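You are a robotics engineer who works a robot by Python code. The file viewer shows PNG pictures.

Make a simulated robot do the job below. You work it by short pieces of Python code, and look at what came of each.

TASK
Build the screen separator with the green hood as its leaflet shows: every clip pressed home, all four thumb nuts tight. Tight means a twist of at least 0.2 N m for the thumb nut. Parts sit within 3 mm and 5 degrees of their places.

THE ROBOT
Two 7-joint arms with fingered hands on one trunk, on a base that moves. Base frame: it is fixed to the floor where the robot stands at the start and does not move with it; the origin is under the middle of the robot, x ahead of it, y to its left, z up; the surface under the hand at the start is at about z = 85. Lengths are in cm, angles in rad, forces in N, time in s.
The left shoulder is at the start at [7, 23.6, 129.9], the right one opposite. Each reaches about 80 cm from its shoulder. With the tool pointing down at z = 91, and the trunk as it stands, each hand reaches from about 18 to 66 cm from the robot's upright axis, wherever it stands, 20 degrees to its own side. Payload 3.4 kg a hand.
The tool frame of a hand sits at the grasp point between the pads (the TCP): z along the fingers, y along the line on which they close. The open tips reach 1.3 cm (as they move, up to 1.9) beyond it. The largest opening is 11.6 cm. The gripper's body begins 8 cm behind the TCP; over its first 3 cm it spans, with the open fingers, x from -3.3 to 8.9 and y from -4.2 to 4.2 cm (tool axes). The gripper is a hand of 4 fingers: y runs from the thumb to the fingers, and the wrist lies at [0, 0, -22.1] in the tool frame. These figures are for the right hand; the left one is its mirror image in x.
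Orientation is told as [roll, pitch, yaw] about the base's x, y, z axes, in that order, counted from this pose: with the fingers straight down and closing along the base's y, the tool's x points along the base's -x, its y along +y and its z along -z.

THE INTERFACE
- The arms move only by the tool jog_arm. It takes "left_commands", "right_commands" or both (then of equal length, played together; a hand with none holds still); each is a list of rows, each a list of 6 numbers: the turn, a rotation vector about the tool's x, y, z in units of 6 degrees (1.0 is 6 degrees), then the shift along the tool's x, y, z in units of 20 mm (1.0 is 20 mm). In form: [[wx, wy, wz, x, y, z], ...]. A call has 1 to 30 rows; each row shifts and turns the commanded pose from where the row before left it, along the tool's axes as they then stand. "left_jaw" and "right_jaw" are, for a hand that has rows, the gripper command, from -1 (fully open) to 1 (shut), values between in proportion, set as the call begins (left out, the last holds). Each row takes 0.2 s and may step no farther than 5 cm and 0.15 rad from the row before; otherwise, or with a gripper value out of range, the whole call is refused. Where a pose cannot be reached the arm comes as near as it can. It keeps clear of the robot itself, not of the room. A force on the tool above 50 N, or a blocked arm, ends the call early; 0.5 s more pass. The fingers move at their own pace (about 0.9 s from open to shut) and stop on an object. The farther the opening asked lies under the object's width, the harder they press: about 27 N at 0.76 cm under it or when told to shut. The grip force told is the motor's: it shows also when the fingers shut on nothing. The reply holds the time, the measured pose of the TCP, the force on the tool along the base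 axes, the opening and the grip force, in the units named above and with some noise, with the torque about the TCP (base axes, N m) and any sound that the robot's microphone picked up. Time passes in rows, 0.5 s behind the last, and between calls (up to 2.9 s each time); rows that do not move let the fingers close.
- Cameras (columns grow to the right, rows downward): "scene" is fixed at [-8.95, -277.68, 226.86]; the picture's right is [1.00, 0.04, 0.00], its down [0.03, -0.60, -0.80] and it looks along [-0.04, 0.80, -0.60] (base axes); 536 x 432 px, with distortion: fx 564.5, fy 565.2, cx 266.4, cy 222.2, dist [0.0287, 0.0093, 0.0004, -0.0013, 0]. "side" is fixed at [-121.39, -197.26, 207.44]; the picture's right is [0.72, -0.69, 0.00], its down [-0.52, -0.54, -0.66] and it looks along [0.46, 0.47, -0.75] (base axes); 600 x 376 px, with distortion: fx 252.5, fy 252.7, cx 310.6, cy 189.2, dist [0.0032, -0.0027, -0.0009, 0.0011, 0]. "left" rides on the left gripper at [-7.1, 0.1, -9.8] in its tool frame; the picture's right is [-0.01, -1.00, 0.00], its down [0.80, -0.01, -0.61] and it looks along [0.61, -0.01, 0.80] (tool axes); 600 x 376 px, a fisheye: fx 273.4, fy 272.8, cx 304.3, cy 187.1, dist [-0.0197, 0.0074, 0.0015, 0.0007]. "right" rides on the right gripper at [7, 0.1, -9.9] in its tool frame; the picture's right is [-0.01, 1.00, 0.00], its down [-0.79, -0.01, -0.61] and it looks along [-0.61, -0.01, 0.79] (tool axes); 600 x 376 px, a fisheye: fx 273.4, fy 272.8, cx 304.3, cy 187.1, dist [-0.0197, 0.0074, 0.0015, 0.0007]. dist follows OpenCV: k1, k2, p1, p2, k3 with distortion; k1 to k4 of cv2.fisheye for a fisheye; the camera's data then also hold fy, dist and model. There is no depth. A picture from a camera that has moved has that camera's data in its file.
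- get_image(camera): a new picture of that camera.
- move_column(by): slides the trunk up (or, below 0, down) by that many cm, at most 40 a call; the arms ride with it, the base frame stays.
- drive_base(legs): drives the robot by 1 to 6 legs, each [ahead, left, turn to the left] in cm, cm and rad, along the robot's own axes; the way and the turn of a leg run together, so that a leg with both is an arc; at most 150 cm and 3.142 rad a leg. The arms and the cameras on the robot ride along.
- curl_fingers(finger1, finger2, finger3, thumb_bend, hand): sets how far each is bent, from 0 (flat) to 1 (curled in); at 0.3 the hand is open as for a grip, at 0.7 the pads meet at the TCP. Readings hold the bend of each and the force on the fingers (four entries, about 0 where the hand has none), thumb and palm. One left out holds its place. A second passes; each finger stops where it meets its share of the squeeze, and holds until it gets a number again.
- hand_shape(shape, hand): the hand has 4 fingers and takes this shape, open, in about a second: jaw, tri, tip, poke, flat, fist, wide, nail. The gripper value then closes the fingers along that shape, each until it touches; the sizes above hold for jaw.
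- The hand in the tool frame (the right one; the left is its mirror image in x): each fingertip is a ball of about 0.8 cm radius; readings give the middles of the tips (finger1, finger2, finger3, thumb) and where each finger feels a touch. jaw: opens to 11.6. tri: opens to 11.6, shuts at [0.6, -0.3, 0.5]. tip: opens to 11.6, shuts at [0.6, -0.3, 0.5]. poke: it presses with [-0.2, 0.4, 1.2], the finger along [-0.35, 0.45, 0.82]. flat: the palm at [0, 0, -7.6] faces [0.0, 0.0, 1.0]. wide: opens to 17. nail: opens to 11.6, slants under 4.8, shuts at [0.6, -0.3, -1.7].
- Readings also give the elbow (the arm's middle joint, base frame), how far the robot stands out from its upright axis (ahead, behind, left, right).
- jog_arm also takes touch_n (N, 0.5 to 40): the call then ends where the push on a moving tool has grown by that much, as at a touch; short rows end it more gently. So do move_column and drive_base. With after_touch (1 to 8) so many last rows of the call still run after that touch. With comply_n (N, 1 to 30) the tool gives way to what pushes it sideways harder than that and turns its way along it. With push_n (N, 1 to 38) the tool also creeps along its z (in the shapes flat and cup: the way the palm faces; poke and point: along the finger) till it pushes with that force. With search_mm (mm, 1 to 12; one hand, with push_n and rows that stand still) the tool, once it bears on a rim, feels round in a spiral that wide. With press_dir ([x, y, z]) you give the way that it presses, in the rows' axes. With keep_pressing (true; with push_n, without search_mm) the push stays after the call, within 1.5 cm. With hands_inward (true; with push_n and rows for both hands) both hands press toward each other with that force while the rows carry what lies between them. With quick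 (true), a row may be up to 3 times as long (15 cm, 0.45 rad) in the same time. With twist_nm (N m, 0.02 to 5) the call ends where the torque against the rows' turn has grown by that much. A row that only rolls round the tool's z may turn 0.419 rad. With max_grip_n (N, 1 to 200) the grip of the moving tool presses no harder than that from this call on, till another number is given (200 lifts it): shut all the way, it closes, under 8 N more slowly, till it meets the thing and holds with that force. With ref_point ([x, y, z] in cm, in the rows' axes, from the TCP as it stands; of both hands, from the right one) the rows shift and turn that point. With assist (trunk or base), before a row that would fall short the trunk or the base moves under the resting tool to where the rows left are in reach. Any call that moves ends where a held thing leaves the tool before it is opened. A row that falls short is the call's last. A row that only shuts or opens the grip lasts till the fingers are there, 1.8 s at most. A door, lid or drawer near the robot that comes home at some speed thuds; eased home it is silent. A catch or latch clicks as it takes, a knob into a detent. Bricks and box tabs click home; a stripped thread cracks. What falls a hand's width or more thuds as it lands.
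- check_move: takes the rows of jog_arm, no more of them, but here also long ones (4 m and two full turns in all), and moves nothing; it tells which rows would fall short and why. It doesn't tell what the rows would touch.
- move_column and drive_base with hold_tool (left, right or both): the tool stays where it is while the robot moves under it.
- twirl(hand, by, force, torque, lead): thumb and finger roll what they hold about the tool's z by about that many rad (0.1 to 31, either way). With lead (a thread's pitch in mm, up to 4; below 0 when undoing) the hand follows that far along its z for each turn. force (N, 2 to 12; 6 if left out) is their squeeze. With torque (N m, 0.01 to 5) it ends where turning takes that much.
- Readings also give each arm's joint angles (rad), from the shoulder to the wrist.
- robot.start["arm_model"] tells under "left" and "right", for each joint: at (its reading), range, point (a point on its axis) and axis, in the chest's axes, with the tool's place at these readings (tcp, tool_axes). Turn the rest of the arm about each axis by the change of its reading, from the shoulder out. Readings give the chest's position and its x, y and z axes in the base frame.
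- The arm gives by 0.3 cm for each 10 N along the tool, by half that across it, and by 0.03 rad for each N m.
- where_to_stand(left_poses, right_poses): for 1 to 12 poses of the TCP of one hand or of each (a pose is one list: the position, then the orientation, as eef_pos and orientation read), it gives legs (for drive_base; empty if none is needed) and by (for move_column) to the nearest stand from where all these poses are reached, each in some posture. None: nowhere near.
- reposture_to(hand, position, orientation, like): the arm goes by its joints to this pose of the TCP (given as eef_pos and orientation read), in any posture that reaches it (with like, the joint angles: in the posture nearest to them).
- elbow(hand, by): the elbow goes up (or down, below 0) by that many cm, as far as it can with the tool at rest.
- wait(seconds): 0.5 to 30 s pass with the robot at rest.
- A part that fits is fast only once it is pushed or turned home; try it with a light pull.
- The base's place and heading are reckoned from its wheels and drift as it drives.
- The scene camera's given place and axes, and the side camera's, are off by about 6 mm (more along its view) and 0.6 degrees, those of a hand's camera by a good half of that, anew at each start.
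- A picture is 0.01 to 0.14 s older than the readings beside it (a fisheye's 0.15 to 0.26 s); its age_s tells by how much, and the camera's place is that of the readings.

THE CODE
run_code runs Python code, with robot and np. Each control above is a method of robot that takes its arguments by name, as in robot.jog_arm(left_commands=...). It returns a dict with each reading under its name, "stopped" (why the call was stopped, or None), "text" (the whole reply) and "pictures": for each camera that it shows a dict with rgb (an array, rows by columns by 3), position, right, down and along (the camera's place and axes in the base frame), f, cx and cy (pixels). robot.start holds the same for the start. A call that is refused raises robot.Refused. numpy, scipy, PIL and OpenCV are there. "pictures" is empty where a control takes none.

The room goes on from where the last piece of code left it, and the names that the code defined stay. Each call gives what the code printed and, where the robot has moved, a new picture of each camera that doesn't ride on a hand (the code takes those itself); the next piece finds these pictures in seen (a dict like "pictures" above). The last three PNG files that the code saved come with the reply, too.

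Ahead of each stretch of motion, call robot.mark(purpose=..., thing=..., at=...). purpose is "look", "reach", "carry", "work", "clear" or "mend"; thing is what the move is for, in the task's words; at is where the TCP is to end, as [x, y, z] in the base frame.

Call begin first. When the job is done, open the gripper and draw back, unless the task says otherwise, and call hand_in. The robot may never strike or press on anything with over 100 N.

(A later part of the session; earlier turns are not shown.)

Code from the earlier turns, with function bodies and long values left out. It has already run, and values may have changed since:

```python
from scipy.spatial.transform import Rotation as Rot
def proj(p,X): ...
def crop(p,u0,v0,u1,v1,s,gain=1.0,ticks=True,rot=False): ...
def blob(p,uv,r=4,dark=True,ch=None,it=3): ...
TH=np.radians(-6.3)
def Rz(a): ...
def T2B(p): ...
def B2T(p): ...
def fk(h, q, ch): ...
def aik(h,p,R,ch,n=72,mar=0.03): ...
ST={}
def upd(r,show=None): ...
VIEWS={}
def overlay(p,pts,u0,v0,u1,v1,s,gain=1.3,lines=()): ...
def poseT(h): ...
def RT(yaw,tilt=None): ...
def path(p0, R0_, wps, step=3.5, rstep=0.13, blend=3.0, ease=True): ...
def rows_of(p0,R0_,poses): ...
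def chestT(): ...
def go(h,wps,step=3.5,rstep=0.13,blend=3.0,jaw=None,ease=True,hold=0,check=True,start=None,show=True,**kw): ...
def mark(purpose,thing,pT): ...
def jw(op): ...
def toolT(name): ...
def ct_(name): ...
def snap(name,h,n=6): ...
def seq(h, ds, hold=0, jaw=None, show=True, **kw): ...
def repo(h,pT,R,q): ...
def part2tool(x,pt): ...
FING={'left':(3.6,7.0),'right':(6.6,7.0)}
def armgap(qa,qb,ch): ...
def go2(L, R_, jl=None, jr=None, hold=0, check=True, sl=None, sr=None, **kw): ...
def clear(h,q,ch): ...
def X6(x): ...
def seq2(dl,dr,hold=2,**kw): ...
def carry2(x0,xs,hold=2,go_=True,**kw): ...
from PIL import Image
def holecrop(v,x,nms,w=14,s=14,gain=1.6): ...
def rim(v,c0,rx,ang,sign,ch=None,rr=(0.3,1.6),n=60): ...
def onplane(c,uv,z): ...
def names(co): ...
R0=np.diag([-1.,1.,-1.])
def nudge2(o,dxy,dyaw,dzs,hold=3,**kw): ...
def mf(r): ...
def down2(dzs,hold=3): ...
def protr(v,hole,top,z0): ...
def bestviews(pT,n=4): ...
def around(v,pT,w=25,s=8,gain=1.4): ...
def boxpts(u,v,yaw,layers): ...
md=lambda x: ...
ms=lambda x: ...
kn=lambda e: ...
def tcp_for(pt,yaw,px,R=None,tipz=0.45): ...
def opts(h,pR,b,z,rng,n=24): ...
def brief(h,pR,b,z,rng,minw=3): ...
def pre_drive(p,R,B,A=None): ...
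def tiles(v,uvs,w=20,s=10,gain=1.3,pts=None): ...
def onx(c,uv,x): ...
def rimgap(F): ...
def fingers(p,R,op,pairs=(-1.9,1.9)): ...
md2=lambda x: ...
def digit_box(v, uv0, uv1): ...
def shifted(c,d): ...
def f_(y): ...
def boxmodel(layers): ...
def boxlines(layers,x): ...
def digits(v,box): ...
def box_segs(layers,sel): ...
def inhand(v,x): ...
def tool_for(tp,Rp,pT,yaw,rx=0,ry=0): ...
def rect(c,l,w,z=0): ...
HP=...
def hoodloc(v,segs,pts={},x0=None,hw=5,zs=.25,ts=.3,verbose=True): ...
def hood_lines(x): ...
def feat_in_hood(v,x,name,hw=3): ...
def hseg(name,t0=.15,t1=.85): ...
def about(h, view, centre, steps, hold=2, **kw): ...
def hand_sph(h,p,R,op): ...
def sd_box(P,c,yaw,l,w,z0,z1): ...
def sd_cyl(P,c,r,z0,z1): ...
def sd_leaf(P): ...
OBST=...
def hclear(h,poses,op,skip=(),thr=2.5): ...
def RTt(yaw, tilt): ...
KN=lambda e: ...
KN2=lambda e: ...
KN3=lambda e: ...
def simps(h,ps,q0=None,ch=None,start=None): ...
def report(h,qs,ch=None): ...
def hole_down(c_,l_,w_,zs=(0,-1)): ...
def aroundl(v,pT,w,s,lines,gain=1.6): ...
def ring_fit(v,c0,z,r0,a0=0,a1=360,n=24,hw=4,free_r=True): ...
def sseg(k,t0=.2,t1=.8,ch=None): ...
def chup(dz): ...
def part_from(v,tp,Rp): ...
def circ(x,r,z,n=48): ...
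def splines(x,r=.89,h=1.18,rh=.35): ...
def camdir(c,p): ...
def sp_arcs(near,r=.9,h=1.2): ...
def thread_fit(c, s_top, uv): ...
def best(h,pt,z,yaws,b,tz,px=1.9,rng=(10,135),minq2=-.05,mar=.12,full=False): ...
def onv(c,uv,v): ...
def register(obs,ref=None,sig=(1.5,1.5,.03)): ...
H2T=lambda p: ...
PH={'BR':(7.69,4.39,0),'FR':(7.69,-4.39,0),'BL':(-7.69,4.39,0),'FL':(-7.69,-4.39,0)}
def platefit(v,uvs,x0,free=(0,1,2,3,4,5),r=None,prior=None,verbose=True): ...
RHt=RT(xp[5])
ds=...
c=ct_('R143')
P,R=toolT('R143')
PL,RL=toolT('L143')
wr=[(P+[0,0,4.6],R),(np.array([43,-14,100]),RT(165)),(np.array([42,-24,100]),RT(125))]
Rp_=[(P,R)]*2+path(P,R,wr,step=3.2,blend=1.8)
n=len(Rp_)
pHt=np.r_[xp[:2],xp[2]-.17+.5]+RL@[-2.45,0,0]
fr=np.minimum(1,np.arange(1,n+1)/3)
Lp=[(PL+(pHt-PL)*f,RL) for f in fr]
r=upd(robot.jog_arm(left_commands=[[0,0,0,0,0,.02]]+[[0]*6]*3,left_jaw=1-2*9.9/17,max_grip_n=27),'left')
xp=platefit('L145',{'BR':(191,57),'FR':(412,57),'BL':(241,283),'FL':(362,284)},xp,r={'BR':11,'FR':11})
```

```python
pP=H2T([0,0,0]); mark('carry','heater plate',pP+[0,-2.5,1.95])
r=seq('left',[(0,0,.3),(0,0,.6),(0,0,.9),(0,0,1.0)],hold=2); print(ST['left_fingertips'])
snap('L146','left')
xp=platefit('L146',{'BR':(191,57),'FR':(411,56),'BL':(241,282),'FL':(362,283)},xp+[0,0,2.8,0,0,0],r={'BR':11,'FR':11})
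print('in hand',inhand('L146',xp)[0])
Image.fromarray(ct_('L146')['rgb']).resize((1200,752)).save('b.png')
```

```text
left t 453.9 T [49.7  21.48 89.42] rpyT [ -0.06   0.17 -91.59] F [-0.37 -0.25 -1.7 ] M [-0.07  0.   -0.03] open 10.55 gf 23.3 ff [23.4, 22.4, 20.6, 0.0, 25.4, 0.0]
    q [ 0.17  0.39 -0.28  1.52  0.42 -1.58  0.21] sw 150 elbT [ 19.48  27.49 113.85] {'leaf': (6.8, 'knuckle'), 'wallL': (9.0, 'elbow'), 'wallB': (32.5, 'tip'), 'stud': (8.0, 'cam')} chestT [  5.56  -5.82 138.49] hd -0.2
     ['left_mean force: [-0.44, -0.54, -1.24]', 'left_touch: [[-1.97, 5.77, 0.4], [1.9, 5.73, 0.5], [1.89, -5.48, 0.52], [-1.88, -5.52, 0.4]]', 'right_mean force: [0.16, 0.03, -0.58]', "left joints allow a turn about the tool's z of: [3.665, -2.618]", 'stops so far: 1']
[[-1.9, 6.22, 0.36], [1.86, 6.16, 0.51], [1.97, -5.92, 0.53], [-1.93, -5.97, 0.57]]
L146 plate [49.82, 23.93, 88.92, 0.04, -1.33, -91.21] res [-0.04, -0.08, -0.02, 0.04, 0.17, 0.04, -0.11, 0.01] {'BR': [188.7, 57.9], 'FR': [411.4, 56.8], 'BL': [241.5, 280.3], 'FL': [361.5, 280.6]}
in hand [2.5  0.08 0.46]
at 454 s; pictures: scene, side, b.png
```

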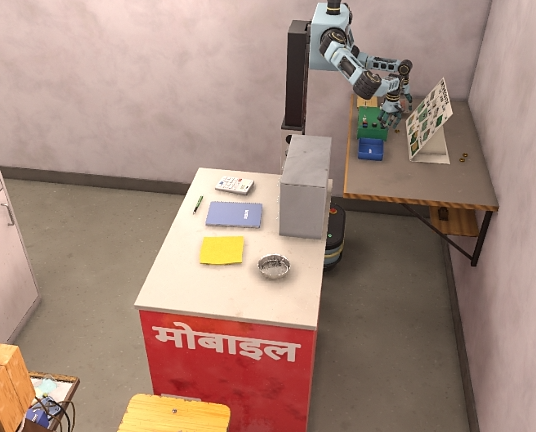

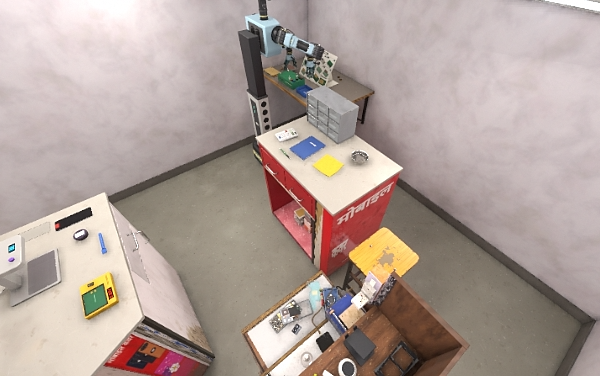

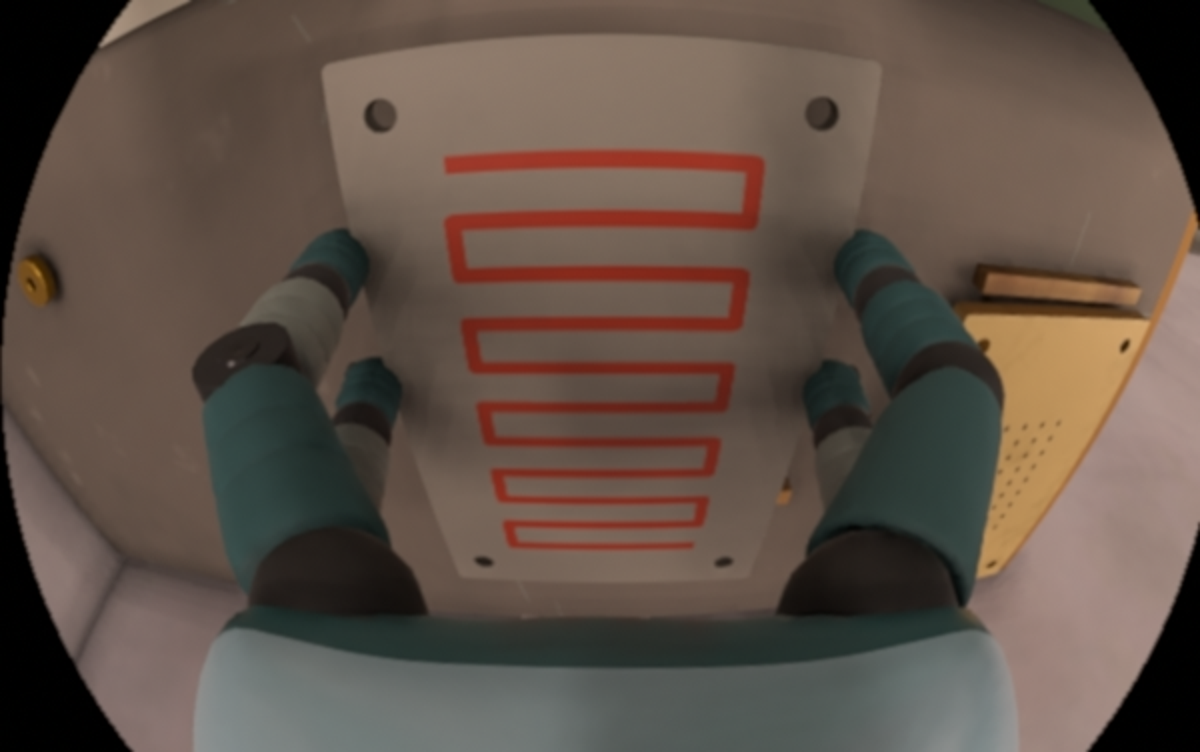

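```python
P,R=toolT('L146'); tpP,RpP=inhand('L146',xp)
pW,RW=tool_for(tpP,RpP,pP+[0,-.05,3.69+.3+1.2],-89.55); print(pW,Rot.from_matrix(RW@R0.T).as_euler('xyz',degrees=True))
wl=[(np.r_[P[:2]+[-1,0],pW[2]+.3],R),(pW+[1.5,2,.3],RW),(pW,RW)]
Lp=path(P,R,wl,step=3.0,blend=2.5); ql=simps('left',Lp,start=(P,R)); report('left',ql); print(np.array(ql)[:,5].round(2), min(armgap(q,np.array(ST['right_joint angles']),chestT()) for q in ql))
r=go('left',wl,step=3.0,blend=2.5,hold=2,start=(P,R))
snap('L147','left'); snap('R147','right'); c=ct_('L147'); P,R=toolT('L147')
pts={k:H2T(HP[k]) for k in ('sBRt','sFRt','sBLt','sFLt')}
print({k:proj(c,p).round(1).tolist() for k,p in pts.items()})
Image.fromarray(c['rgb']).resize((1200,752)).save('a.png')
Image.fromarray(ct_('R147')['rgb']).resize((1200,752)).save('b.png')
Image.fromarray(np.hstack([overlay(c,pts,170,35,215,80,12,gain=1.3),overlay(c,pts,388,35,433,80,12,gain=1.3)])).save('c.png')
```

```text
[35.39  0.   97.62] [ -0.13   1.45 -89.96]
left [-0.02, 0.14, -0.72, 2.07, 0.08, -1.97, 0.76] sw 174 {'wallL': (7.7, 'elbow'), 'leaf': (6.9, 'tip')} margin 0.03 j6 minq2 0.14 minq4 1.57
[-1.63 -1.71 -1.79 -1.85 -1.88 -1.9  -1.91 -1.93 -1.95 -1.96 -1.97 -1.98 -1.97] (9.2, 'cam', 'hand')
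left t 456.4 T [41.58  9.88 98.  ] rpyT [ -0.06   1.32 -90.51] F [-0.01  0.1   0.9 ] M [-0.03 -0.01 -0.02] open 9.97 gf 0.0 ff [0.1, 0.1, 0.0, 0.0, 0.0, 0.0]
    q [ 0.04  0.29 -0.45  2.04  0.28 -1.94  0.56] sw 161 elbT [ 16.21  24.35 112.23] {'leaf': (10.0, 'tip'), 'wallL': (12.0, 'elbow'), 'wallB': (40.6, 'tip'), 'stud': (3.1, 'tip')} chestT [  5.54  -5.78 138.49] hd -0.2
    STOPPED: stopped in row 11 (left hand): the held thing left the tool; the commanded pose is now the measured one
     ["left joints allow a turn about the tool's z of: [4.189, -1.571]", 'stops so far: 1', 'stopped in row 11 (left hand): the held thing left the tool; the commanded pose is now the measured one']
{'sBRt': [343.4, -150.1], 'sFRt': [519.3, -100.0], 'sBLt': [337.6, 152.1], 'sFLt': [476.8, 155.8]}
at 456 s; pictures: scene, side, a.png, b.png, c.png
```

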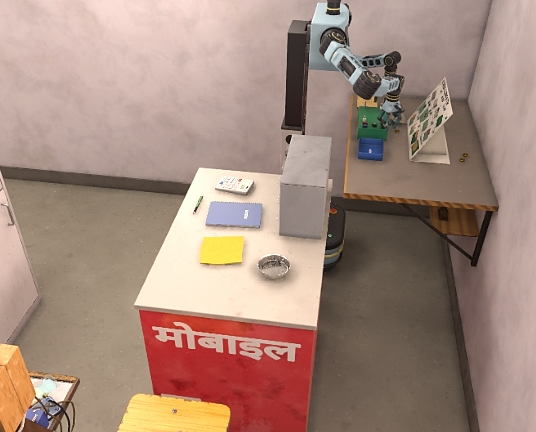

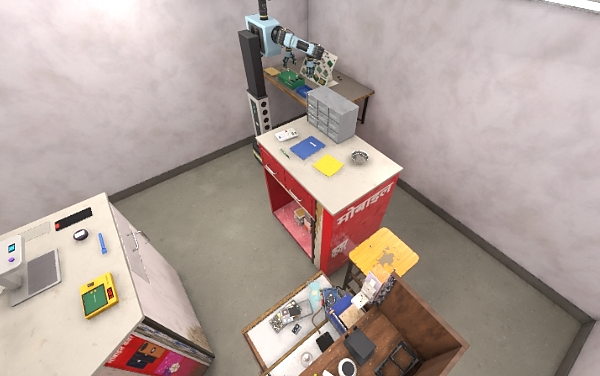

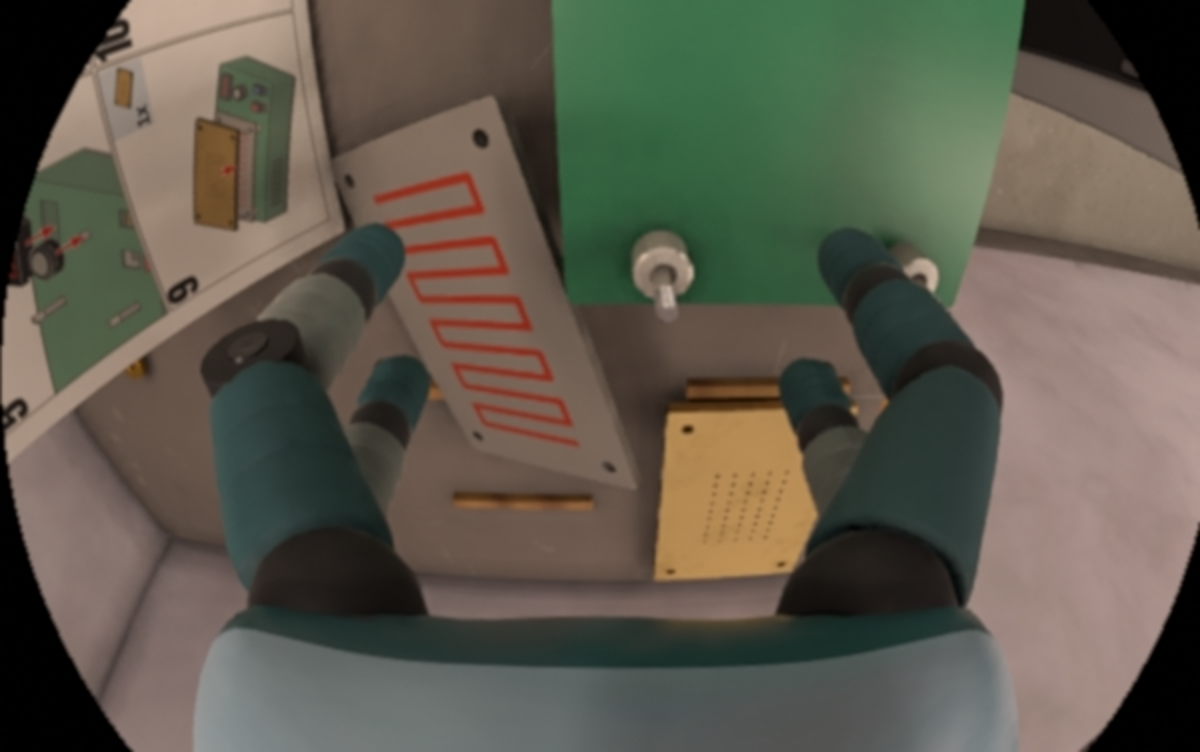

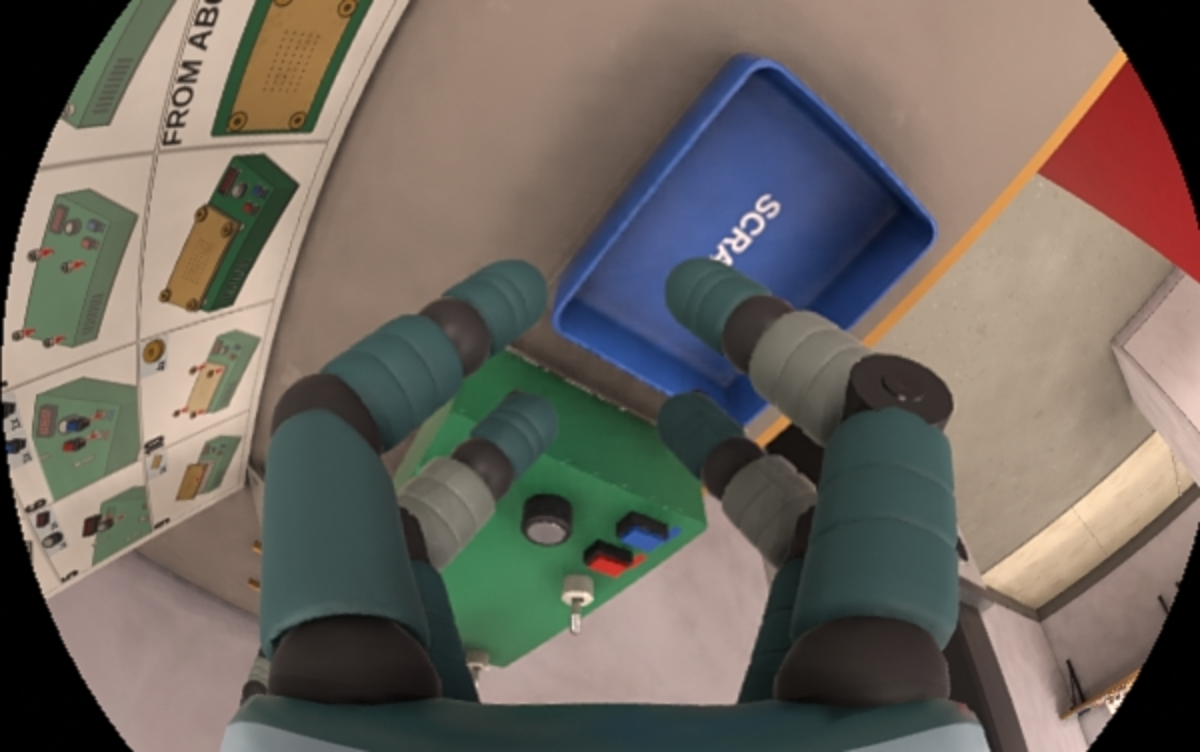

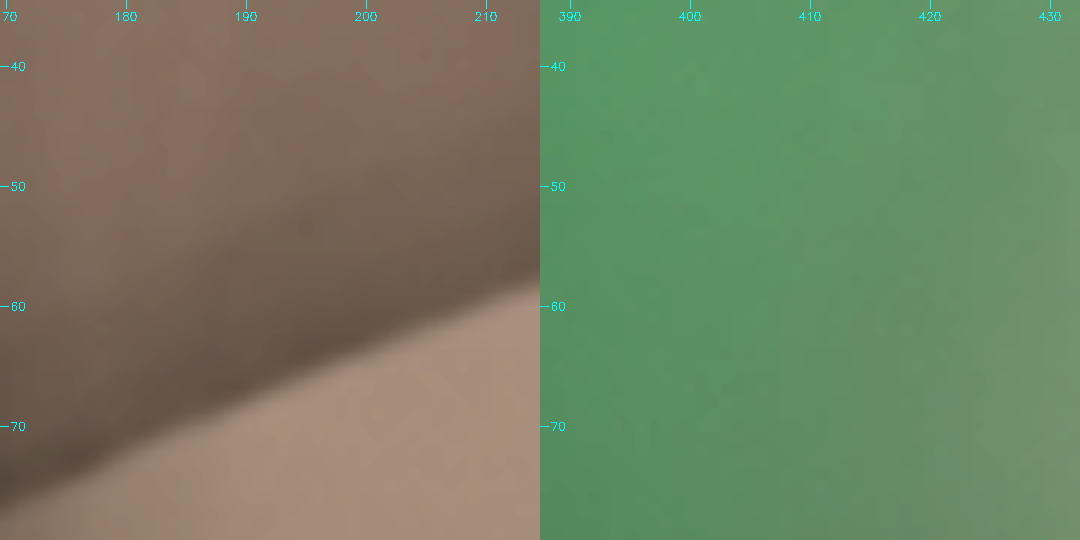

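```python
print(r['text'][-700:])
snap('L148','left'); c=ct_('L148')
Image.fromarray(crop(c,140,30,340,270,4,1.4)).save('a.png')
s_=robot.get_image(camera='scene')['pictures']['scene']
Image.fromarray(crop(s_,345,85,435,170,10,1.1)).save('b.png')
uv={'BR':(174.5,90),'FR':(240.5,69),'BL':(239,218),'FL':(304.5,233.5)}
for x0 in ([47,15,88,-25,0,-70],[47,15,87,0,0,-70]):
    xp=platefit('L148',uv,x0,r={'BR':4.5,'FR':6,'BL':4,'FL':4.5})
for k,p_ in dict(BR=(9,5.58),FR=(9,-5.58),BL=(-9,5.58),FL=(-9,-5.58)).items(): print(k,part2tool(xp,[*p_,-.3]).round(2))
```

```text
61]
right_finger forces: [0.0, 0.1, 0.0, 0.0, 0.1, 0.0]
right_fingertips: [[1.88, 1.98, 0.47], [-1.91, 2.02, 0.48], [-1.97, -2.08, 0.52], [1.92, -1.93, 0.4]]
right_joint angles: [1.136, 0.949, -1.646, 2.08, -2.011, 1.328, 0.578]
right_elbow: [22.2, -52.21, 130.63]
left joints allow a turn about the tool's z of: [4.189, -1.571]
trunk travel left (down, up): [-89.2, 4.8]
robot x, y, heading: [4.73, -5.48, -0.122]
stands out: [43.2, 26.3, 37.0, 50.4]
chest position: [4.62, -5.51, 138.49]
chest axes: [[0.9924, -0.1233, -0.0024], [0.1233, 0.9924, -0.0004], [0.0024, 0.0001, 1.0]]
stops so far: 1
stopped in row 11 (left hand): the held thing left the tool; the commanded pose is now the measured one
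L148 plate [47.28, 15.5, 88.64, -29.17, 2.88, -74.11] res [-0.07, -0.07, 0.04, 0.02, 0.15, 0.09, -0.12, -0.05] {'BR': [174.0, 90.0], 'FR': [239.8, 68.7], 'BL': [238.5, 217.5], 'FL': [304.4, 233.3]}
L148 plate [47.28, 15.5, 88.64, -29.17, 2.88, -74.11] res [-0.07, -0.07, 0.04, 0.02, 0.15, 0.09, -0.12, -0.05] {'BR': [174.0, 90.0], 'FR': [239.8, 68.7], 'BL': [238.5, 217.5], 'FL': [304.4, 233.3]}
BR [54.24  8.3  85.21]
FR [44.95  5.37 90.64]
BL [49.32 25.59 86.11]
FL [40.03 22.66 91.55]
at 456 s; pictures: a.png, b.png
```

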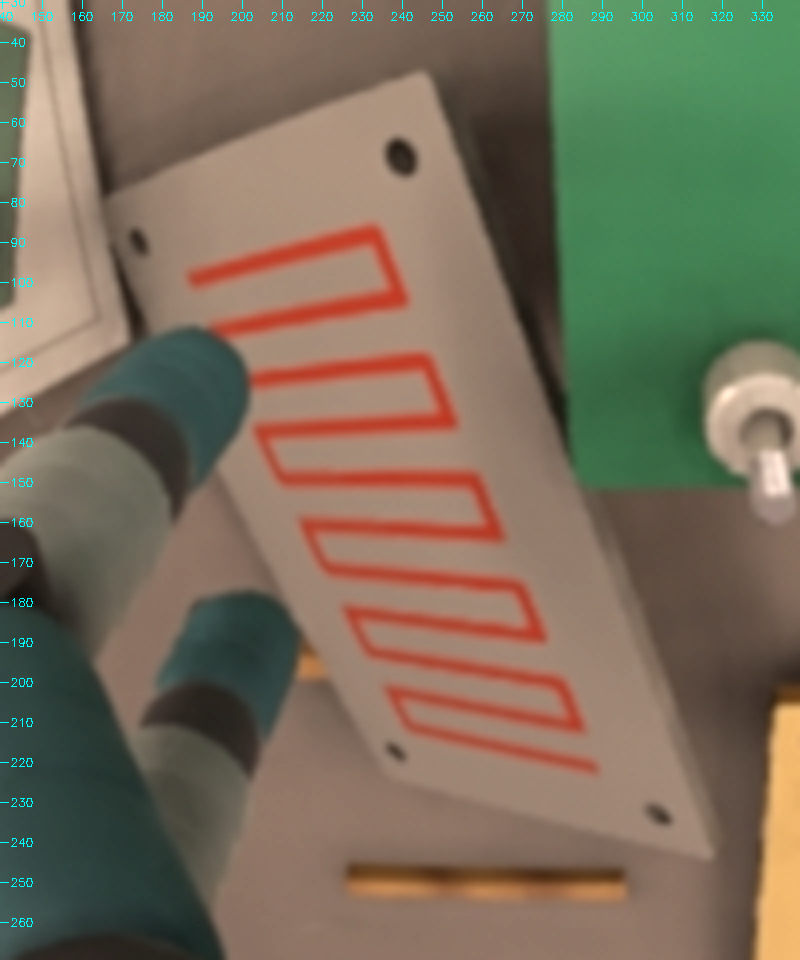

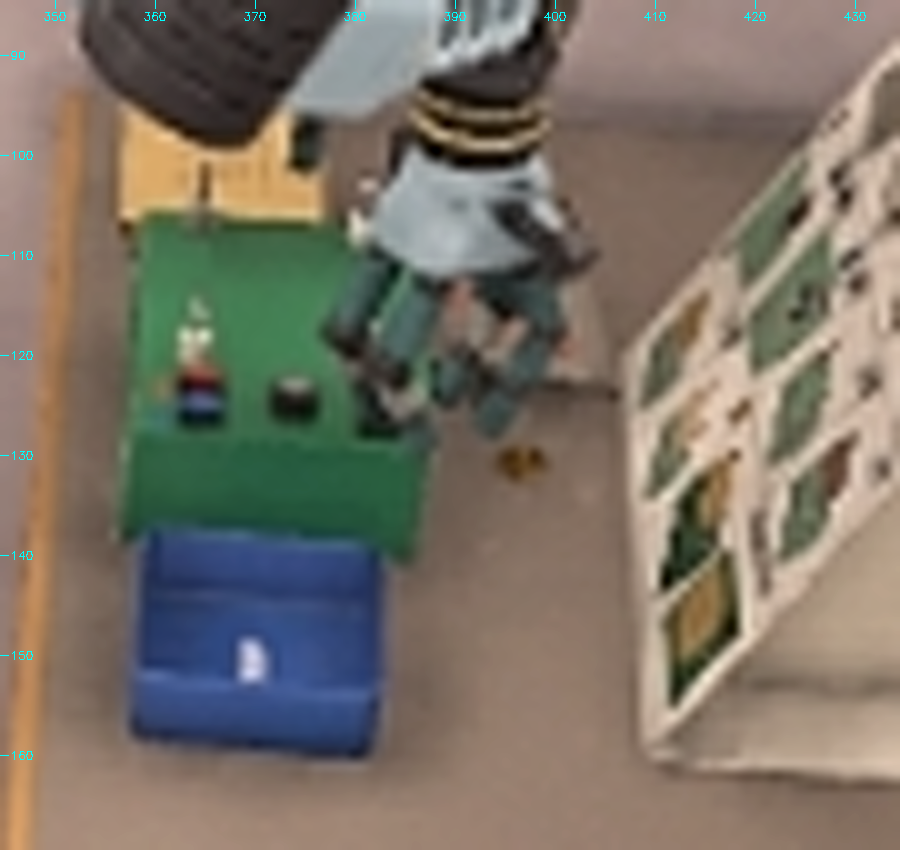

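```python
XP=xp.copy(); Rp,tp=X6(XP); print(Rp.T.round(3))
def pinchpose(x,xx,depth,psi,th=.3):
    Rp,tp=X6(x); a=np.radians(psi); z=np.cos(a)*Rp[:,1]+np.sin(a)*Rp[:,0]; y=-Rp[:,2]; Rt=np.c_[np.cross(y,z),y,z]
    pt=tp+Rp@[xx,-5.58+depth,-th/2]
    return pt-Rt@[0,0,.4],Rt
qL=np.array(ST['left_joint angles']); print(qL)
for psi in (0,15,30):
    p_,R_=pinchpose(XP,-5.8,1.9,psi); print('psi',psi,p_.round(1),'wrist',(p_-22.1*R_[:,2]).round(1),hclear('left',[(p_,R_),(p_-4*R_[:,2],R_)],2.5,skip=('heat',),thr=4))
    ss=aik('left',T2B(p_),Rz(TH)@R_,chestT(),n=18,mar=.1)
    for s,q in ss:
        cl=clear('left',q,chestT())
        if cl['wallL'][0]>2 and q[1]>-.1: print('   ',round(s),q.round(2).tolist(),cl['wallL'],B2T(fk('left',q,chestT())[2][3]).round(0))
```

```text
[[ 0.27 -0.96 -0.05]
 [ 0.83  0.26 -0.49]
 [ 0.48  0.09  0.87]]
[ 0.04  0.29 -0.45  2.04  0.28 -1.94  0.56]
psi 0 [42.2 20.  90.8] wrist [ 23.8  14.2 101.5] {'table': 2.01, 'hood': 1.69, 'gold': 1.5, 'sFL': 2.01, 'spFL': 2.13}
    -180 [-0.66, 0.19, -0.24, 1.87, -1.22, -0.56, -1.71] (14.2, 'elbow') [ -2.  22. 115.]
    -180 [-0.66, 0.19, -0.24, 1.87, 1.92, 0.56, 1.43] (14.2, 'elbow') [ -2.  22. 115.]
    140 [-0.36, 0.71, -0.76, 1.87, -0.99, -1.04, -1.38] (2.4, 'elbow') [  7.  34. 117.]
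    140 [-0.36, 0.71, -0.76, 1.87, 2.15, 1.04, 1.76] (2.4, 'elbow') [  7.  34. 117.]
    140 [2.79, 2.43, 2.38, 1.87, -0.99, -1.04, -1.38] (2.4, 'elbow') [  7.  34. 117.]
    140 [2.79, 2.43, 2.38, 1.87, 2.15, 1.04, 1.76] (2.4, 'elbow') [  7.  34. 117.]
    160 [-0.56, 0.47, -0.46, 1.87, -1.12, -0.81, -1.55] (7.5, 'elbow') [  1.  29. 116.]
    160 [-0.56, 0.47, -0.46, 1.87, 2.02, 0.81, 1.6] (7.5, 'elbow') [  1.  29. 116.]
psi 15 [42.2 20.1 90.8] wrist [ 22.9  20.  101.5] {'table': 1.95, 'gold': 0.63}
    140 [-0.69, 0.45, -0.23, 1.89, -1.16, -0.35, -1.5] (7.3, 'elbow') [ -1.  29. 118.]
    140 [-0.69, 0.45, -0.23, 1.89, 1.98, 0.35, 1.64] (7.3, 'elbow') [ -1.  29. 118.]
    160 [-0.73, 0.16, -0.03, 1.89, -0.68, -0.12, -2.22] (11.5, 'cam') [ -4.  22. 116.]
    160 [-0.73, 0.16, -0.03, 1.89, 2.46, 0.12, 0.92] (11.5, 'cam') [ -4.  22. 116.]
psi 30 [42.2 20.2 90.8] wrist [ 23.2  25.8 100.6] {'table': 1.57, 'gold': 0.07}
    120 [-0.71, 0.48, -0.08, 1.81, 2.64, -0.09, 1.03] (6.3, 'elbow') [ -1.  30. 118.]
    120 [-0.71, 0.48, -0.08, 1.81, -0.5, 0.09, -2.11] (6.3, 'elbow') [ -1.  30. 118.]
    140 [-0.71, 0.19, 0.11, 1.81, 1.69, -0.32, 1.77] (8.7, 'cam') [ -3.  23. 116.]
    140 [-0.71, 0.19, 0.11, 1.81, -1.46, 0.32, -1.38] (8.7, 'cam') [ -3.  23. 116.]
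    160 [-0.64, -0.09, 0.31, 1.81, 1.45, -0.58, 1.77] (8.7, 'cam') [ -2.  16. 115.]
    160 [-0.64, -0.09, 0.31, 1.81, -1.69, 0.58, -1.38] (8.7, 'cam') [ -2.  16. 115.]
at 456 s; pictures: none, as the robot has not moved
```

```python
FING['left']=(2.4,5.9); FING['right']=(7.2,7.6)
OBST['heat']=('b',(47.2,15.5),-74.1,18,9.8,85,86)  # low part only; the plate itself is tested below
def sd_plate(Pn,x,th=.3):
    Rp,tp=X6(x); L=(Pn[:,:3]-tp)@Rp-[0,0,-th/2]; d=np.abs(L)-[9,5.58,th/2]; return np.linalg.norm(np.maximum(d,0),axis=1)+np.minimum(d.max(1),0)-Pn[:,3]
PL,RL=toolT('L148')
pK,RK=pinchpose(XP,-5.8,1.9,2); pre=pK-4.5*RK[:,2]
print('angle',np.degrees(np.linalg.norm(Rot.from_matrix(RK@RL.T).as_rotvec())))
for nm,mids in (('ccw',[(np.array([42,15,101.]),RTt(-20,0)@Rot.from_rotvec([0,0,0]).as_matrix()),(np.array([39.5,19,99.]),Rot.from_rotvec(np.radians([0,-35,0])).as_matrix()@RT(50))]),
                ('cw',[(np.array([42,17,101.]),Rot.from_rotvec(np.radians([0,-20,0])).as_matrix()@RT(-150)),(np.array([39,19.5,98.]),Rot.from_rotvec(np.radians([0,-45,0])).as_matrix()@RT(-215))])):
    w=mids+[(pre,RK)]
    Lp=path(PL,RL,w,step=3,rstep=.148); ql=simps('left',Lp,start=(PL,RL)); print(nm,len(Lp)); report('left',ql)
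    print('  ',hclear('left',Lp[3:],3,thr=3), round(min(sd_plate(hand_sph('left',p,R_,3),XP).min() for p,R_ in Lp),2), np.array(ql)[::3,4:].round(1).tolist())
    print('  ',robot.check_move(left_commands=rows_of(PL,RL,Lp[:30]))['text'].split('\n')[0][:300])
```

```text
angle 167.6913206153952
ccw 25
left [-0.88, -0.38, 0.1, 2.02, 0.02, -0.04, 2.9] sw -133 {'wallL': (8.6, 'elbow'), 'leaf': (13.8, 'knuckle')} margin 0.02 j6 minq2 -0.38 minq4 2.02
   {'hood': 2.01, 'sFL': 3.0, 'sBL': 2.43, 'spFL': 2.46} 2.19 [[0.3, -2.0, 0.6], [0.3, -2.0, 1.0], [0.4, -2.0, 1.5], [0.4, -1.9, 1.8], [0.3, -1.7, 2.0], [0.2, -1.3, 2.2], [0.1, -0.9, 2.4], [0.1, -0.4, 2.5], [0.0, -0.0, 2.9]]
   left hand would fall short: row 23, 24, 25 (row 23: the arm would meet the robot's body; short by 0.5 cm and 0.087 rad; another posture of the arm reaches the last pose; with assist the robot looks for a place from which the rows are in reach)
cw 23
left [-0.25, 0.9, -1.05, 2.03, -0.97, -1.25, -1.25] sw 135 {'wallL': (-6.7, 'elbow'), 'leaf': (13.9, 'knuckle')} margin 0.08 j6 minq2 0.33 minq4 2.03
   {'hood': 1.95, 'sFL': 2.88, 'sBL': 2.64, 'spFL': 2.46} 2.49 [[0.3, -1.9, 0.5], [0.3, -1.8, 0.2], [0.4, -1.6, -0.1], [0.3, -1.4, -0.3], [-0.0, -1.2, -0.5], [-0.4, -1.0, -0.6], [-0.7, -1.1, -0.9], [-0.9, -1.2, -1.2]]
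   every row is in reach
at 456 s; pictures: scene, side
```

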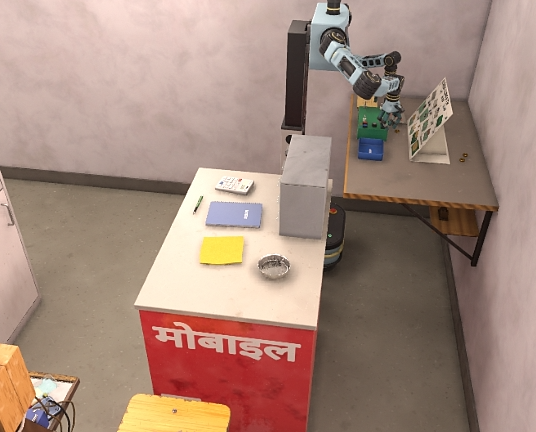

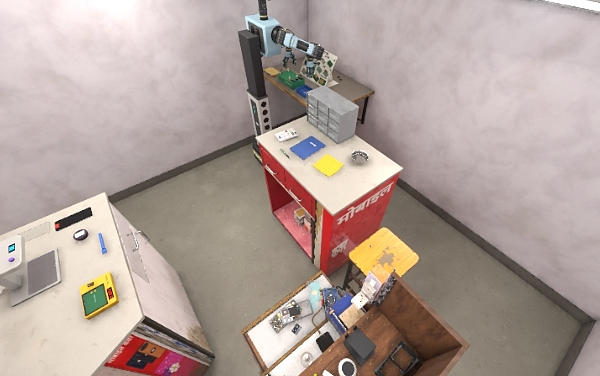

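```python
def poses_of(h,qs,ch=None):
    ch=ch or chestT(); o=[]
    for q in qs: t_,T_,_,_=fk(h,q,ch); o.append((B2T(t_),Rz(-TH)@T_))
    return o
p_up=PL+[0,3,2.5]; q_up=simps('left',[(PL+(p_up-PL)*f,RL) for f in (.3,.7,1)],start=(PL,RL))[-1]; print(q_up.round(2))
pre=pK-5*RK[:,2]+[0,.3,.0]
cands=[(s,q) for s,q in aik('left',T2B(pre),Rz(TH)@RK,chestT(),n=36,mar=.1) if (s>=160 or s<=-170) and q[0]<1]
for s,q in cands:
    qs=[q_up+(q-q_up)*t for t in np.linspace(0,1,21)]; ps=poses_of('left',qs)
    print(round(s),q.round(2).tolist(),hclear('left',ps,3,thr=3),'plate',round(min(sd_plate(hand_sph('left',p,R_,3),XP).min() for p,R_ in ps),2),'wall',min(clear('left',q_,chestT())['wallL'] for q_ in qs),np.array([p for p,_ in ps])[::4].round(0).tolist())
    # then: in, lift, level
    xHO=np.array([41,9,101.3,0,0,-90]); pO,RO=pinchpose(xHO,-5.8,1.9,2)
    w=[(pK,RK),(pK+[.2,.5,4],RK),(pO+[1,2,0],RO),(pO,RO)]
    Lp=path(pre,RK,w,step=2,rstep=.08,blend=1); ql=simps('left',Lp,q0=q,start=(pre,RK)); report('left',ql)
```

```text
[ 0.07  0.42 -0.41  2.12  0.43 -1.98  0.59]
-180 [-0.8, 0.36, -0.33, 2.03, -1.25, -0.67, -1.59] {'hood': 2.33, 'sFL': 1.8, 'sBL': 2.19, 'spFL': 2.8} plate -0.92 wall (8.6, 'elbow') [[41.0, 13.0, 101.0], [43.0, 16.0, 96.0], [44.0, 20.0, 94.0], [43.0, 22.0, 94.0], [41.0, 22.0, 94.0], [38.0, 19.0, 93.0]]
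left [-0.78, 0.61, -0.52, 1.94, -2.1, -0.91, -0.8] sw 175 {'wallL': (3.3, 'elbow'), 'leaf': (13.2, 'tip')} margin 0.35 j1 minq2 0.34 minq4 1.90
-180 [-0.8, 0.36, -0.33, 2.03, 1.89, 0.67, 1.55] {'hood': 0.76, 'sFL': 1.84, 'sBL': -1.08, 'spBL': 0.21, 'spFL': 2.03} plate 1.25 wall (8.6, 'elbow') [[41.0, 13.0, 101.0], [41.0, 2.0, 99.0], [42.0, -5.0, 102.0], [45.0, -3.0, 104.0], [46.0, 7.0, 101.0], [38.0, 19.0, 93.0]]
left [-0.78, 0.61, -0.52, 1.94, 1.04, 0.91, 2.34] sw 175 {'wallL': (3.3, 'elbow'), 'leaf': (13.2, 'tip')} margin 0.35 j1 minq2 0.34 minq4 1.90
-170 [-0.85, 0.21, -0.23, 2.03, -1.29, -0.54, -1.66] {'hood': 2.32, 'sFL': 1.76, 'sBL': 1.92, 'spFL': 2.79} plate -0.96 wall (8.6, 'elbow') [[41.0, 13.0, 101.0], [44.0, 16.0, 97.0], [44.0, 19.0, 94.0], [44.0, 22.0, 94.0], [42.0, 22.0, 94.0], [38.0, 19.0, 93.0]]
left [-0.81, 0.55, -0.46, 1.94, -2.17, -0.86, -0.76] sw 180 {'wallL': (4.6, 'elbow'), 'leaf': (13.2, 'tip')} margin 0.31 j1 minq2 0.21 minq4 1.90
-170 [-0.85, 0.21, -0.23, 2.03, 1.85, 0.54, 1.48] {'hood': 0.81, 'sFL': 1.87, 'sBL': -1.22, 'spBL': 0.26, 'spFL': 2.08} plate 1.26 wall (8.6, 'elbow') [[41.0, 13.0, 101.0], [41.0, 2.0, 99.0], [42.0, -5.0, 102.0], [45.0, -3.0, 105.0], [46.0, 7.0, 101.0], [38.0, 19.0, 93.0]]
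left [-0.81, 0.55, -0.46, 1.94, 0.97, 0.86, 2.38] sw 180 {'wallL': (4.6, 'elbow'), 'leaf': (13.2, 'tip')} margin 0.31 j1 minq2 0.21 minq4 1.90
170 [-0.74, 0.5, -0.43, 2.03, -1.2, -0.81, -1.52] {'hood': 2.34, 'sFL': 1.88, 'sBL': 2.49, 'spFL': 2.81} plate -0.99 wall (6.6, 'elbow') [[41.0, 13.0, 101.0], [43.0, 17.0, 96.0], [43.0, 21.0, 94.0], [42.0, 23.0, 93.0], [41.0, 23.0, 94.0], [38.0, 19.0, 93.0]]
left [-0.72, 0.68, -0.6, 1.94, -2.02, -0.97, -0.84] sw 169 {'wallL': (1.8, 'elbow'), 'leaf': (13.2, 'tip')} margin 0.41 j1 minq2 0.47 minq4 1.90
170 [-0.74, 0.5, -0.43, 2.03, 1.94, 0.81, 1.62] {'hood': 0.74, 'sFL': 1.78, 'sBL': -0.85, 'spBL': 0.12, 'spFL': 1.97} plate 1.23 wall (6.6, 'elbow') [[41.0, 13.0, 101.0], [41.0, 2.0, 99.0], [41.0, -5.0, 102.0], [44.0, -3.0, 105.0], [45.0, 7.0, 101.0], [38.0, 19.0, 93.0]]
left [-0.72, 0.68, -0.6, 1.94, 1.13, 0.97, 2.3] sw 169 {'wallL': (1.8, 'elbow'), 'leaf': (13.2, 'tip')} margin 0.41 j1 minq2 0.47 minq4 1.90
at 456 s; pictures: none, as the robot has not moved
```

```python
FING['left']=(2.4,5.9)
pre2=pK-4*RK[:,2]+[0,0,7.5]
cands=[(s,q) for s,q in aik('left',T2B(pre2),Rz(TH)@RK,chestT(),n=36,mar=.1) if (s>=170 or s<=-160) and q[0]<1 and q[5]<0]
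for s,q in cands:
    qs=[q_up+(q-q_up)*t for t in np.linspace(0,1,21)]; ps=poses_of('left',qs)
    print(round(s),q.round(2).tolist(),hclear('left',ps,3,thr=3),'plate',round(min(sd_plate(hand_sph('left',p,R_,3),XP).min() for p,R_ in ps),2),'wall',min(clear('left',q_,chestT())['wallL'] for q_ in qs))
    for xHO in ([45,9.5,101,-8,0,-90],[44,9,101,-12,0,-84]):
        xHO=np.array(xHO,float); pO,RO=pinchpose(xHO,-5.8,1.9,2)
        w=[(pK-4.5*RK[:,2],RK),(pK,RK),(pK+[.2,.5,4],RK),(pO+[0,2,0],RO),(pO,RO)]
        Lp=path(pre2,RK,w,step=2,rstep=.08,blend=1); ql=simps('left',Lp,q0=q,start=(pre2,RK)); print('     ',end=''); report('left',ql)
for xHO in ([45,9.5,101,-8,0,-90],[44,9,101,-12,0,-84]):
    xHO=np.array(xHO,float); Rp,tp=X6(xHO); RG=np.c_[Rp[:,0],-Rp[:,1],-Rp[:,2]]; pG=tp+Rp@[2.3,0,-.15]+.25*RG[:,2]
    pO,RO=pinchpose(xHO,-5.8,1.9,2); print(hclear('left',[(pO,RO),(pO-4*RO[:,2],RO)],2.5,thr=4))
    PRr,RRr=poseT('right'); w=[(pG+[0,-10,5],RG),(pG-4*RG[:,2],RG),(pG,RG)]
    Rp_=path(PRr,RRr,w,step=3.5); qr=simps('right',Rp_); report('right',qr); print(robot.check_move(right_commands=rows_of(PRr,RRr,Rp_))['text'].split('\n')[0][:200])
    A=hand_sph('left',pO,RO,0); B=hand_sph('right',pG,RG,12.3); print('hands',(np.linalg.norm(A[:,None,:3]-B[None,:,:3],axis=2)-A[:,3,None]-B[None,:,3]).min())
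```

```text
-180 [-0.89, 0.35, -0.27, 2.3, -1.03, -0.72, -1.89] {'sBL': 2.19} plate 2.27 wall (8.6, 'elbow')
     left [-0.8, 0.52, -0.36, 2.06, -1.89, -0.6, -1.0] sw 158 {'wallL': (5.1, 'elbow'), 'leaf': (13.2, 'tip')} margin 0.25 j4 minq2 0.27 minq4 1.91
     left [-0.86, 0.4, -0.37, 2.13, -1.77, -0.62, -1.23] sw -169 {'wallL': (8.4, 'elbow'), 'leaf': (13.2, 'tip')} margin 0.25 j4 minq2 0.27 minq4 1.91
-170 [-0.93, 0.19, -0.21, 2.3, -1.01, -0.6, -2.02] {'hood': 2.79, 'sBL': 1.55, 'spBL': 2.88} plate 2.37 wall (8.6, 'elbow')
     left [-0.83, 0.44, -0.3, 2.06, -2.0, -0.53, -0.94] sw 164 {'wallL': (7.1, 'elbow'), 'leaf': (13.2, 'tip')} margin 0.23 j1 minq2 0.09 minq4 1.91
     left [-0.91, 0.27, -0.3, 2.13, -1.9, -0.5, -1.17] sw -161 {'wallL': (11.5, 'elbow'), 'leaf': (13.2, 'tip')} margin 0.23 j1 minq2 0.09 minq4 1.91
-160 [-0.96, 0.03, -0.15, 2.3, -0.96, -0.47, -2.18] {'hood': 2.61, 'sFL': 2.95, 'sBL': 0.87, 'spBL': 2.25} plate 2.56 wall (8.6, 'elbow')
     left [-0.89, -0.38, 0.14, 2.06, -1.03, 0.46, -2.35] sw -143 {'wallL': (13.8, 'cam'), 'leaf': (13.2, 'tip')} margin 0.02 j2 minq2 -0.38 minq4 1.91
     left [-1.0, -0.38, 0.0, 2.13, -0.76, 0.29, -2.65] sw -119 {'wallL': (14.0, 'cam'), 'leaf': (13.2, 'tip')} margin 0.02 j2 minq2 -0.38 minq4 1.91
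170 [-0.84, 0.51, -0.35, 2.3, -1.02, -0.85, -1.78] {'sBL': 2.57} plate 2.13 wall (6.2, 'elbow')
     left [-0.74, 0.63, -0.45, 2.06, -1.78, -0.7, -1.05] sw 150 {'wallL': (2.8, 'elbow'), 'leaf': (13.2, 'tip')} margin 0.25 j4 minq2 0.42 minq4 1.91
     left [-0.8, 0.52, -0.47, 2.13, -1.66, -0.74, -1.26] sw -178 {'wallL': (5.1, 'elbow'), 'leaf': (13.2, 'tip')} margin 0.25 j4 minq2 0.42 minq4 1.91
{'sFL': 2.86, 'sBL': 2.99}
right [1.14, -0.24, -1.55, 0.99, -1.86, 1.49, 1.23] sw 108 {'wallL': (31.2, 'hand'), 'leaf': (8.0, 'tip')} margin 0.16 j2 minq2 -0.24 minq4 0.99
right hand would fall short: row 10, 11, 12 (row 10: the arm would meet the other arm; short by 1.6 cm and 0.0 rad; the last pose is in reach with the trunk moved by -25.0 cm; with assist the robot lo
hands 2.1909563733082464
{'sFL': 1.97, 'sBL': 3.27}
right [1.14, -0.25, -1.56, 0.94, -1.79, 1.52, 1.09] sw 108 {'wallL': (31.4, 'hand'), 'leaf': (8.4, 'tip')} margin 0.15 j2 minq2 -0.25 minq4 0.94
right hand would fall short: row 10, 11 (row 10: the arm would meet the other arm; short by 1.1 cm and 0.0 rad; the last pose is in reach with the trunk moved by -25.0 cm; with assist the robot looks 
hands 2.1909563733082473
at 456 s; pictures: scene, side
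```

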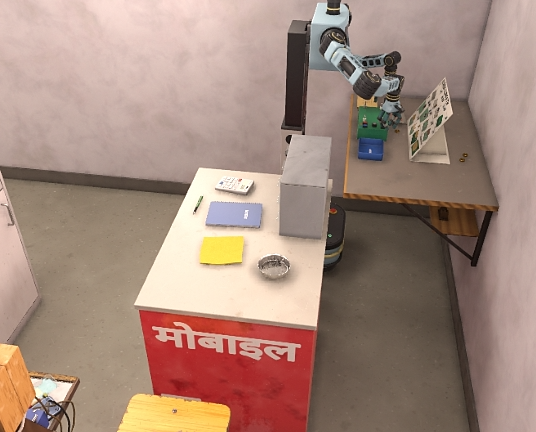

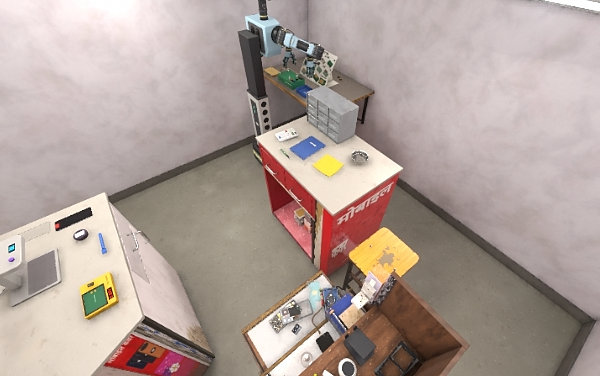

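```python
qT=[q for s,q in cands if round(s)==-180][0]
mark('mend','heater plate',pK)
r=go2([(PL+(p_up-PL)*f,RL) for f in (.3,.7,1)],None,jl=1-2*3.0/17,sl=(PL,RL))
r=repo('left',pre2,RK,qT); print(r['stopped'])
snap('L149','left'); c=ct_('L149')
def plate_lines(x,th=.3): 
    cs=[(9,5.58),(9,-5.58),(-9,-5.58),(-9,5.58),(9,5.58)]
    return [[part2tool(x,[*p_,0]) for p_ in cs]]
Image.fromarray(overlay(c,{k:part2tool(XP,PH[k]) for k in PH},0,0,600,376,2,gain=1.2,lines=plate_lines(XP))).save('a.png')
```

```text
left t 457.6 T [ 41.58  12.67 100.46] rpyT [ -0.06   1.43 -90.51] F [ 0.41  0.75 -0.8 ] M [ 0.   -0.01 -0.01] open 3.59 gf 0.1 ff [0.1, 0.0, 0.0, 0.0, 0.0, 0.0]
    q [ 0.04  0.34 -0.36  2.12  0.35 -2.01  0.52] sw 158 elbT [ 15.84  25.73 112.35] {'leaf': (14.9, 'knuckle'), 'wallL': (10.6, 'elbow'), 'wallB': (42.3, 'knuckle'), 'stud': (3.4, 'tip')} chestT [  5.69  -5.95 138.44] hd -0.2
right t 457.6 T [ 42.03 -24.05  99.99] rpyT [ -0.06  -0.11 125.04] F [ 0.08 -0.7   0.6 ] M [-0.    0.02 -0.01] open 2.44 gf 0.0 ff [0.1, 0.0, 0.0, 0.1, 0.0, 0.0]
    q [ 1.14  0.95 -1.65  2.08 -2.01  1.33  0.58] sw 93 elbT [ 28.56 -50.06 130.63] {'leaf': (10.6, 'tip'), 'wallL': (60.3, 'knuckle'), 'wallB': (40.1, 'cam'), 'stud': (14.5, 'tip')} chestT [  5.69  -5.95 138.44] hd -0.2
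     ["left joints allow a turn about the tool's z of: [4.014, -2.443]", 'stops so far: 1']
left t 460.4 T [ 38.83  18.94 100.45] rpyT [-60.68  -1.66 104.24] F [-0.21  0.08  0.5 ] M [-0.01  0.01  0.  ] open 3.02 gf 0.1 ff [0.0, 0.1, 0.1, 0.1, 0.0, 0.0]
    q [-0.89  0.37 -0.28  2.31 -1.03 -0.74 -1.87] sw 179 elbT [ -5.7   27.06 120.36] {'leaf': (19.7, 'tip'), 'wallL': (9.4, 'elbow'), 'wallB': (48.5, 'tip'), 'stud': (5.0, 'knuckle')} chestT [  5.42  -5.83 138.61] hd -0.2
     ['stops so far: 1']
None
at 460 s; pictures: scene, side, a.png
```

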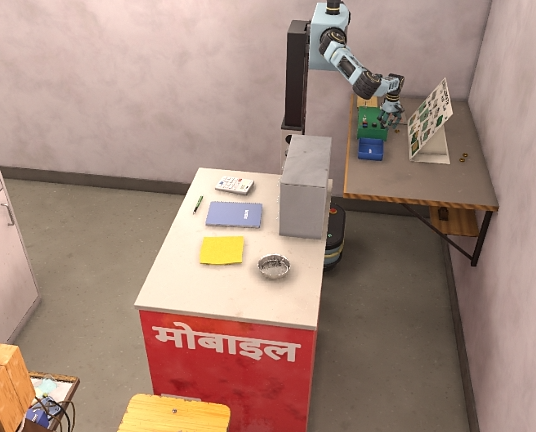

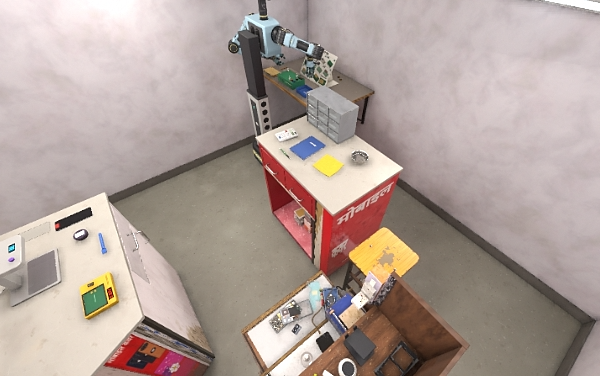

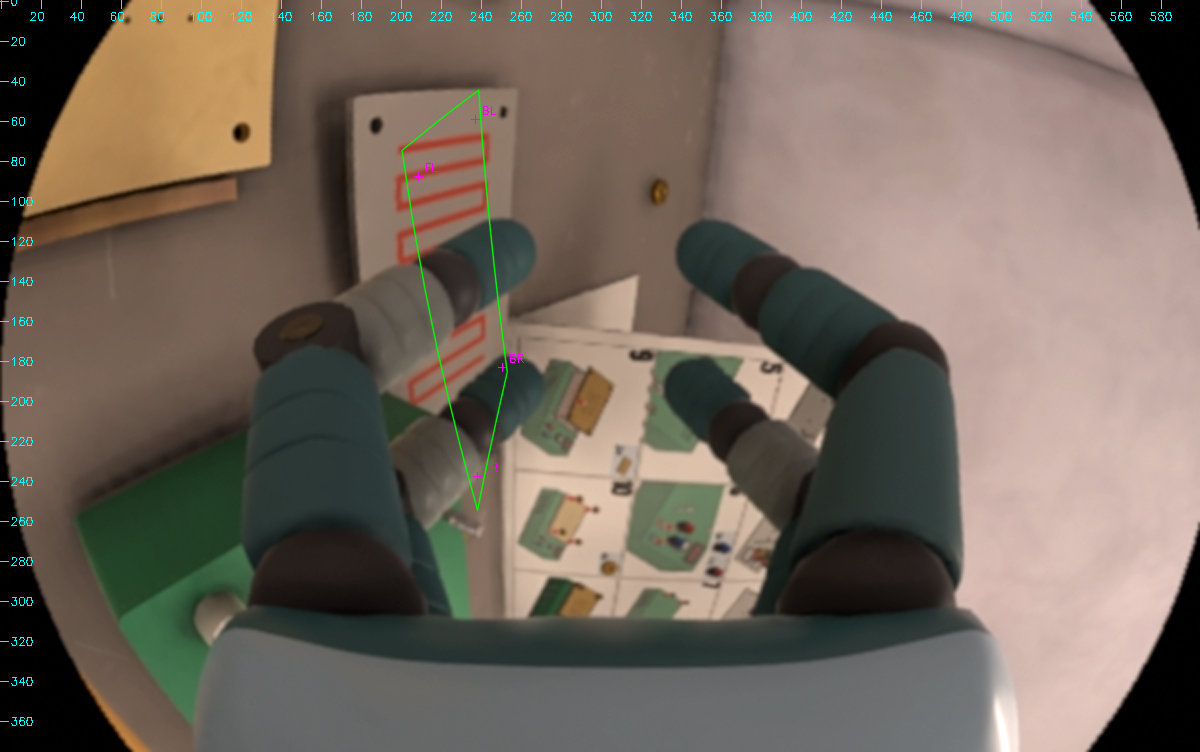

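```python
snap('L150','left'); c=ct_('L150'); snap('R150','right')
Image.fromarray(crop(c,150,20,290,240,5,1.4)).save('a.png')
s_=robot.get_image(camera='scene')['pictures']['scene']
Image.fromarray(crop(s_,345,85,435,170,10,1.1)).save('b.png')
Image.fromarray(ct_('R150')['rgb']).resize((1200,752)).save('c.png')
print(blob(c,(187.5,62),6),blob(ct_('L149'),(187.5,62),6),blob(c,(251,55.5),4))
```

```text
[187.54  62.33] [187.54  62.33] [251.24  55.62]
at 460 s; pictures: a.png, b.png, c.png
```

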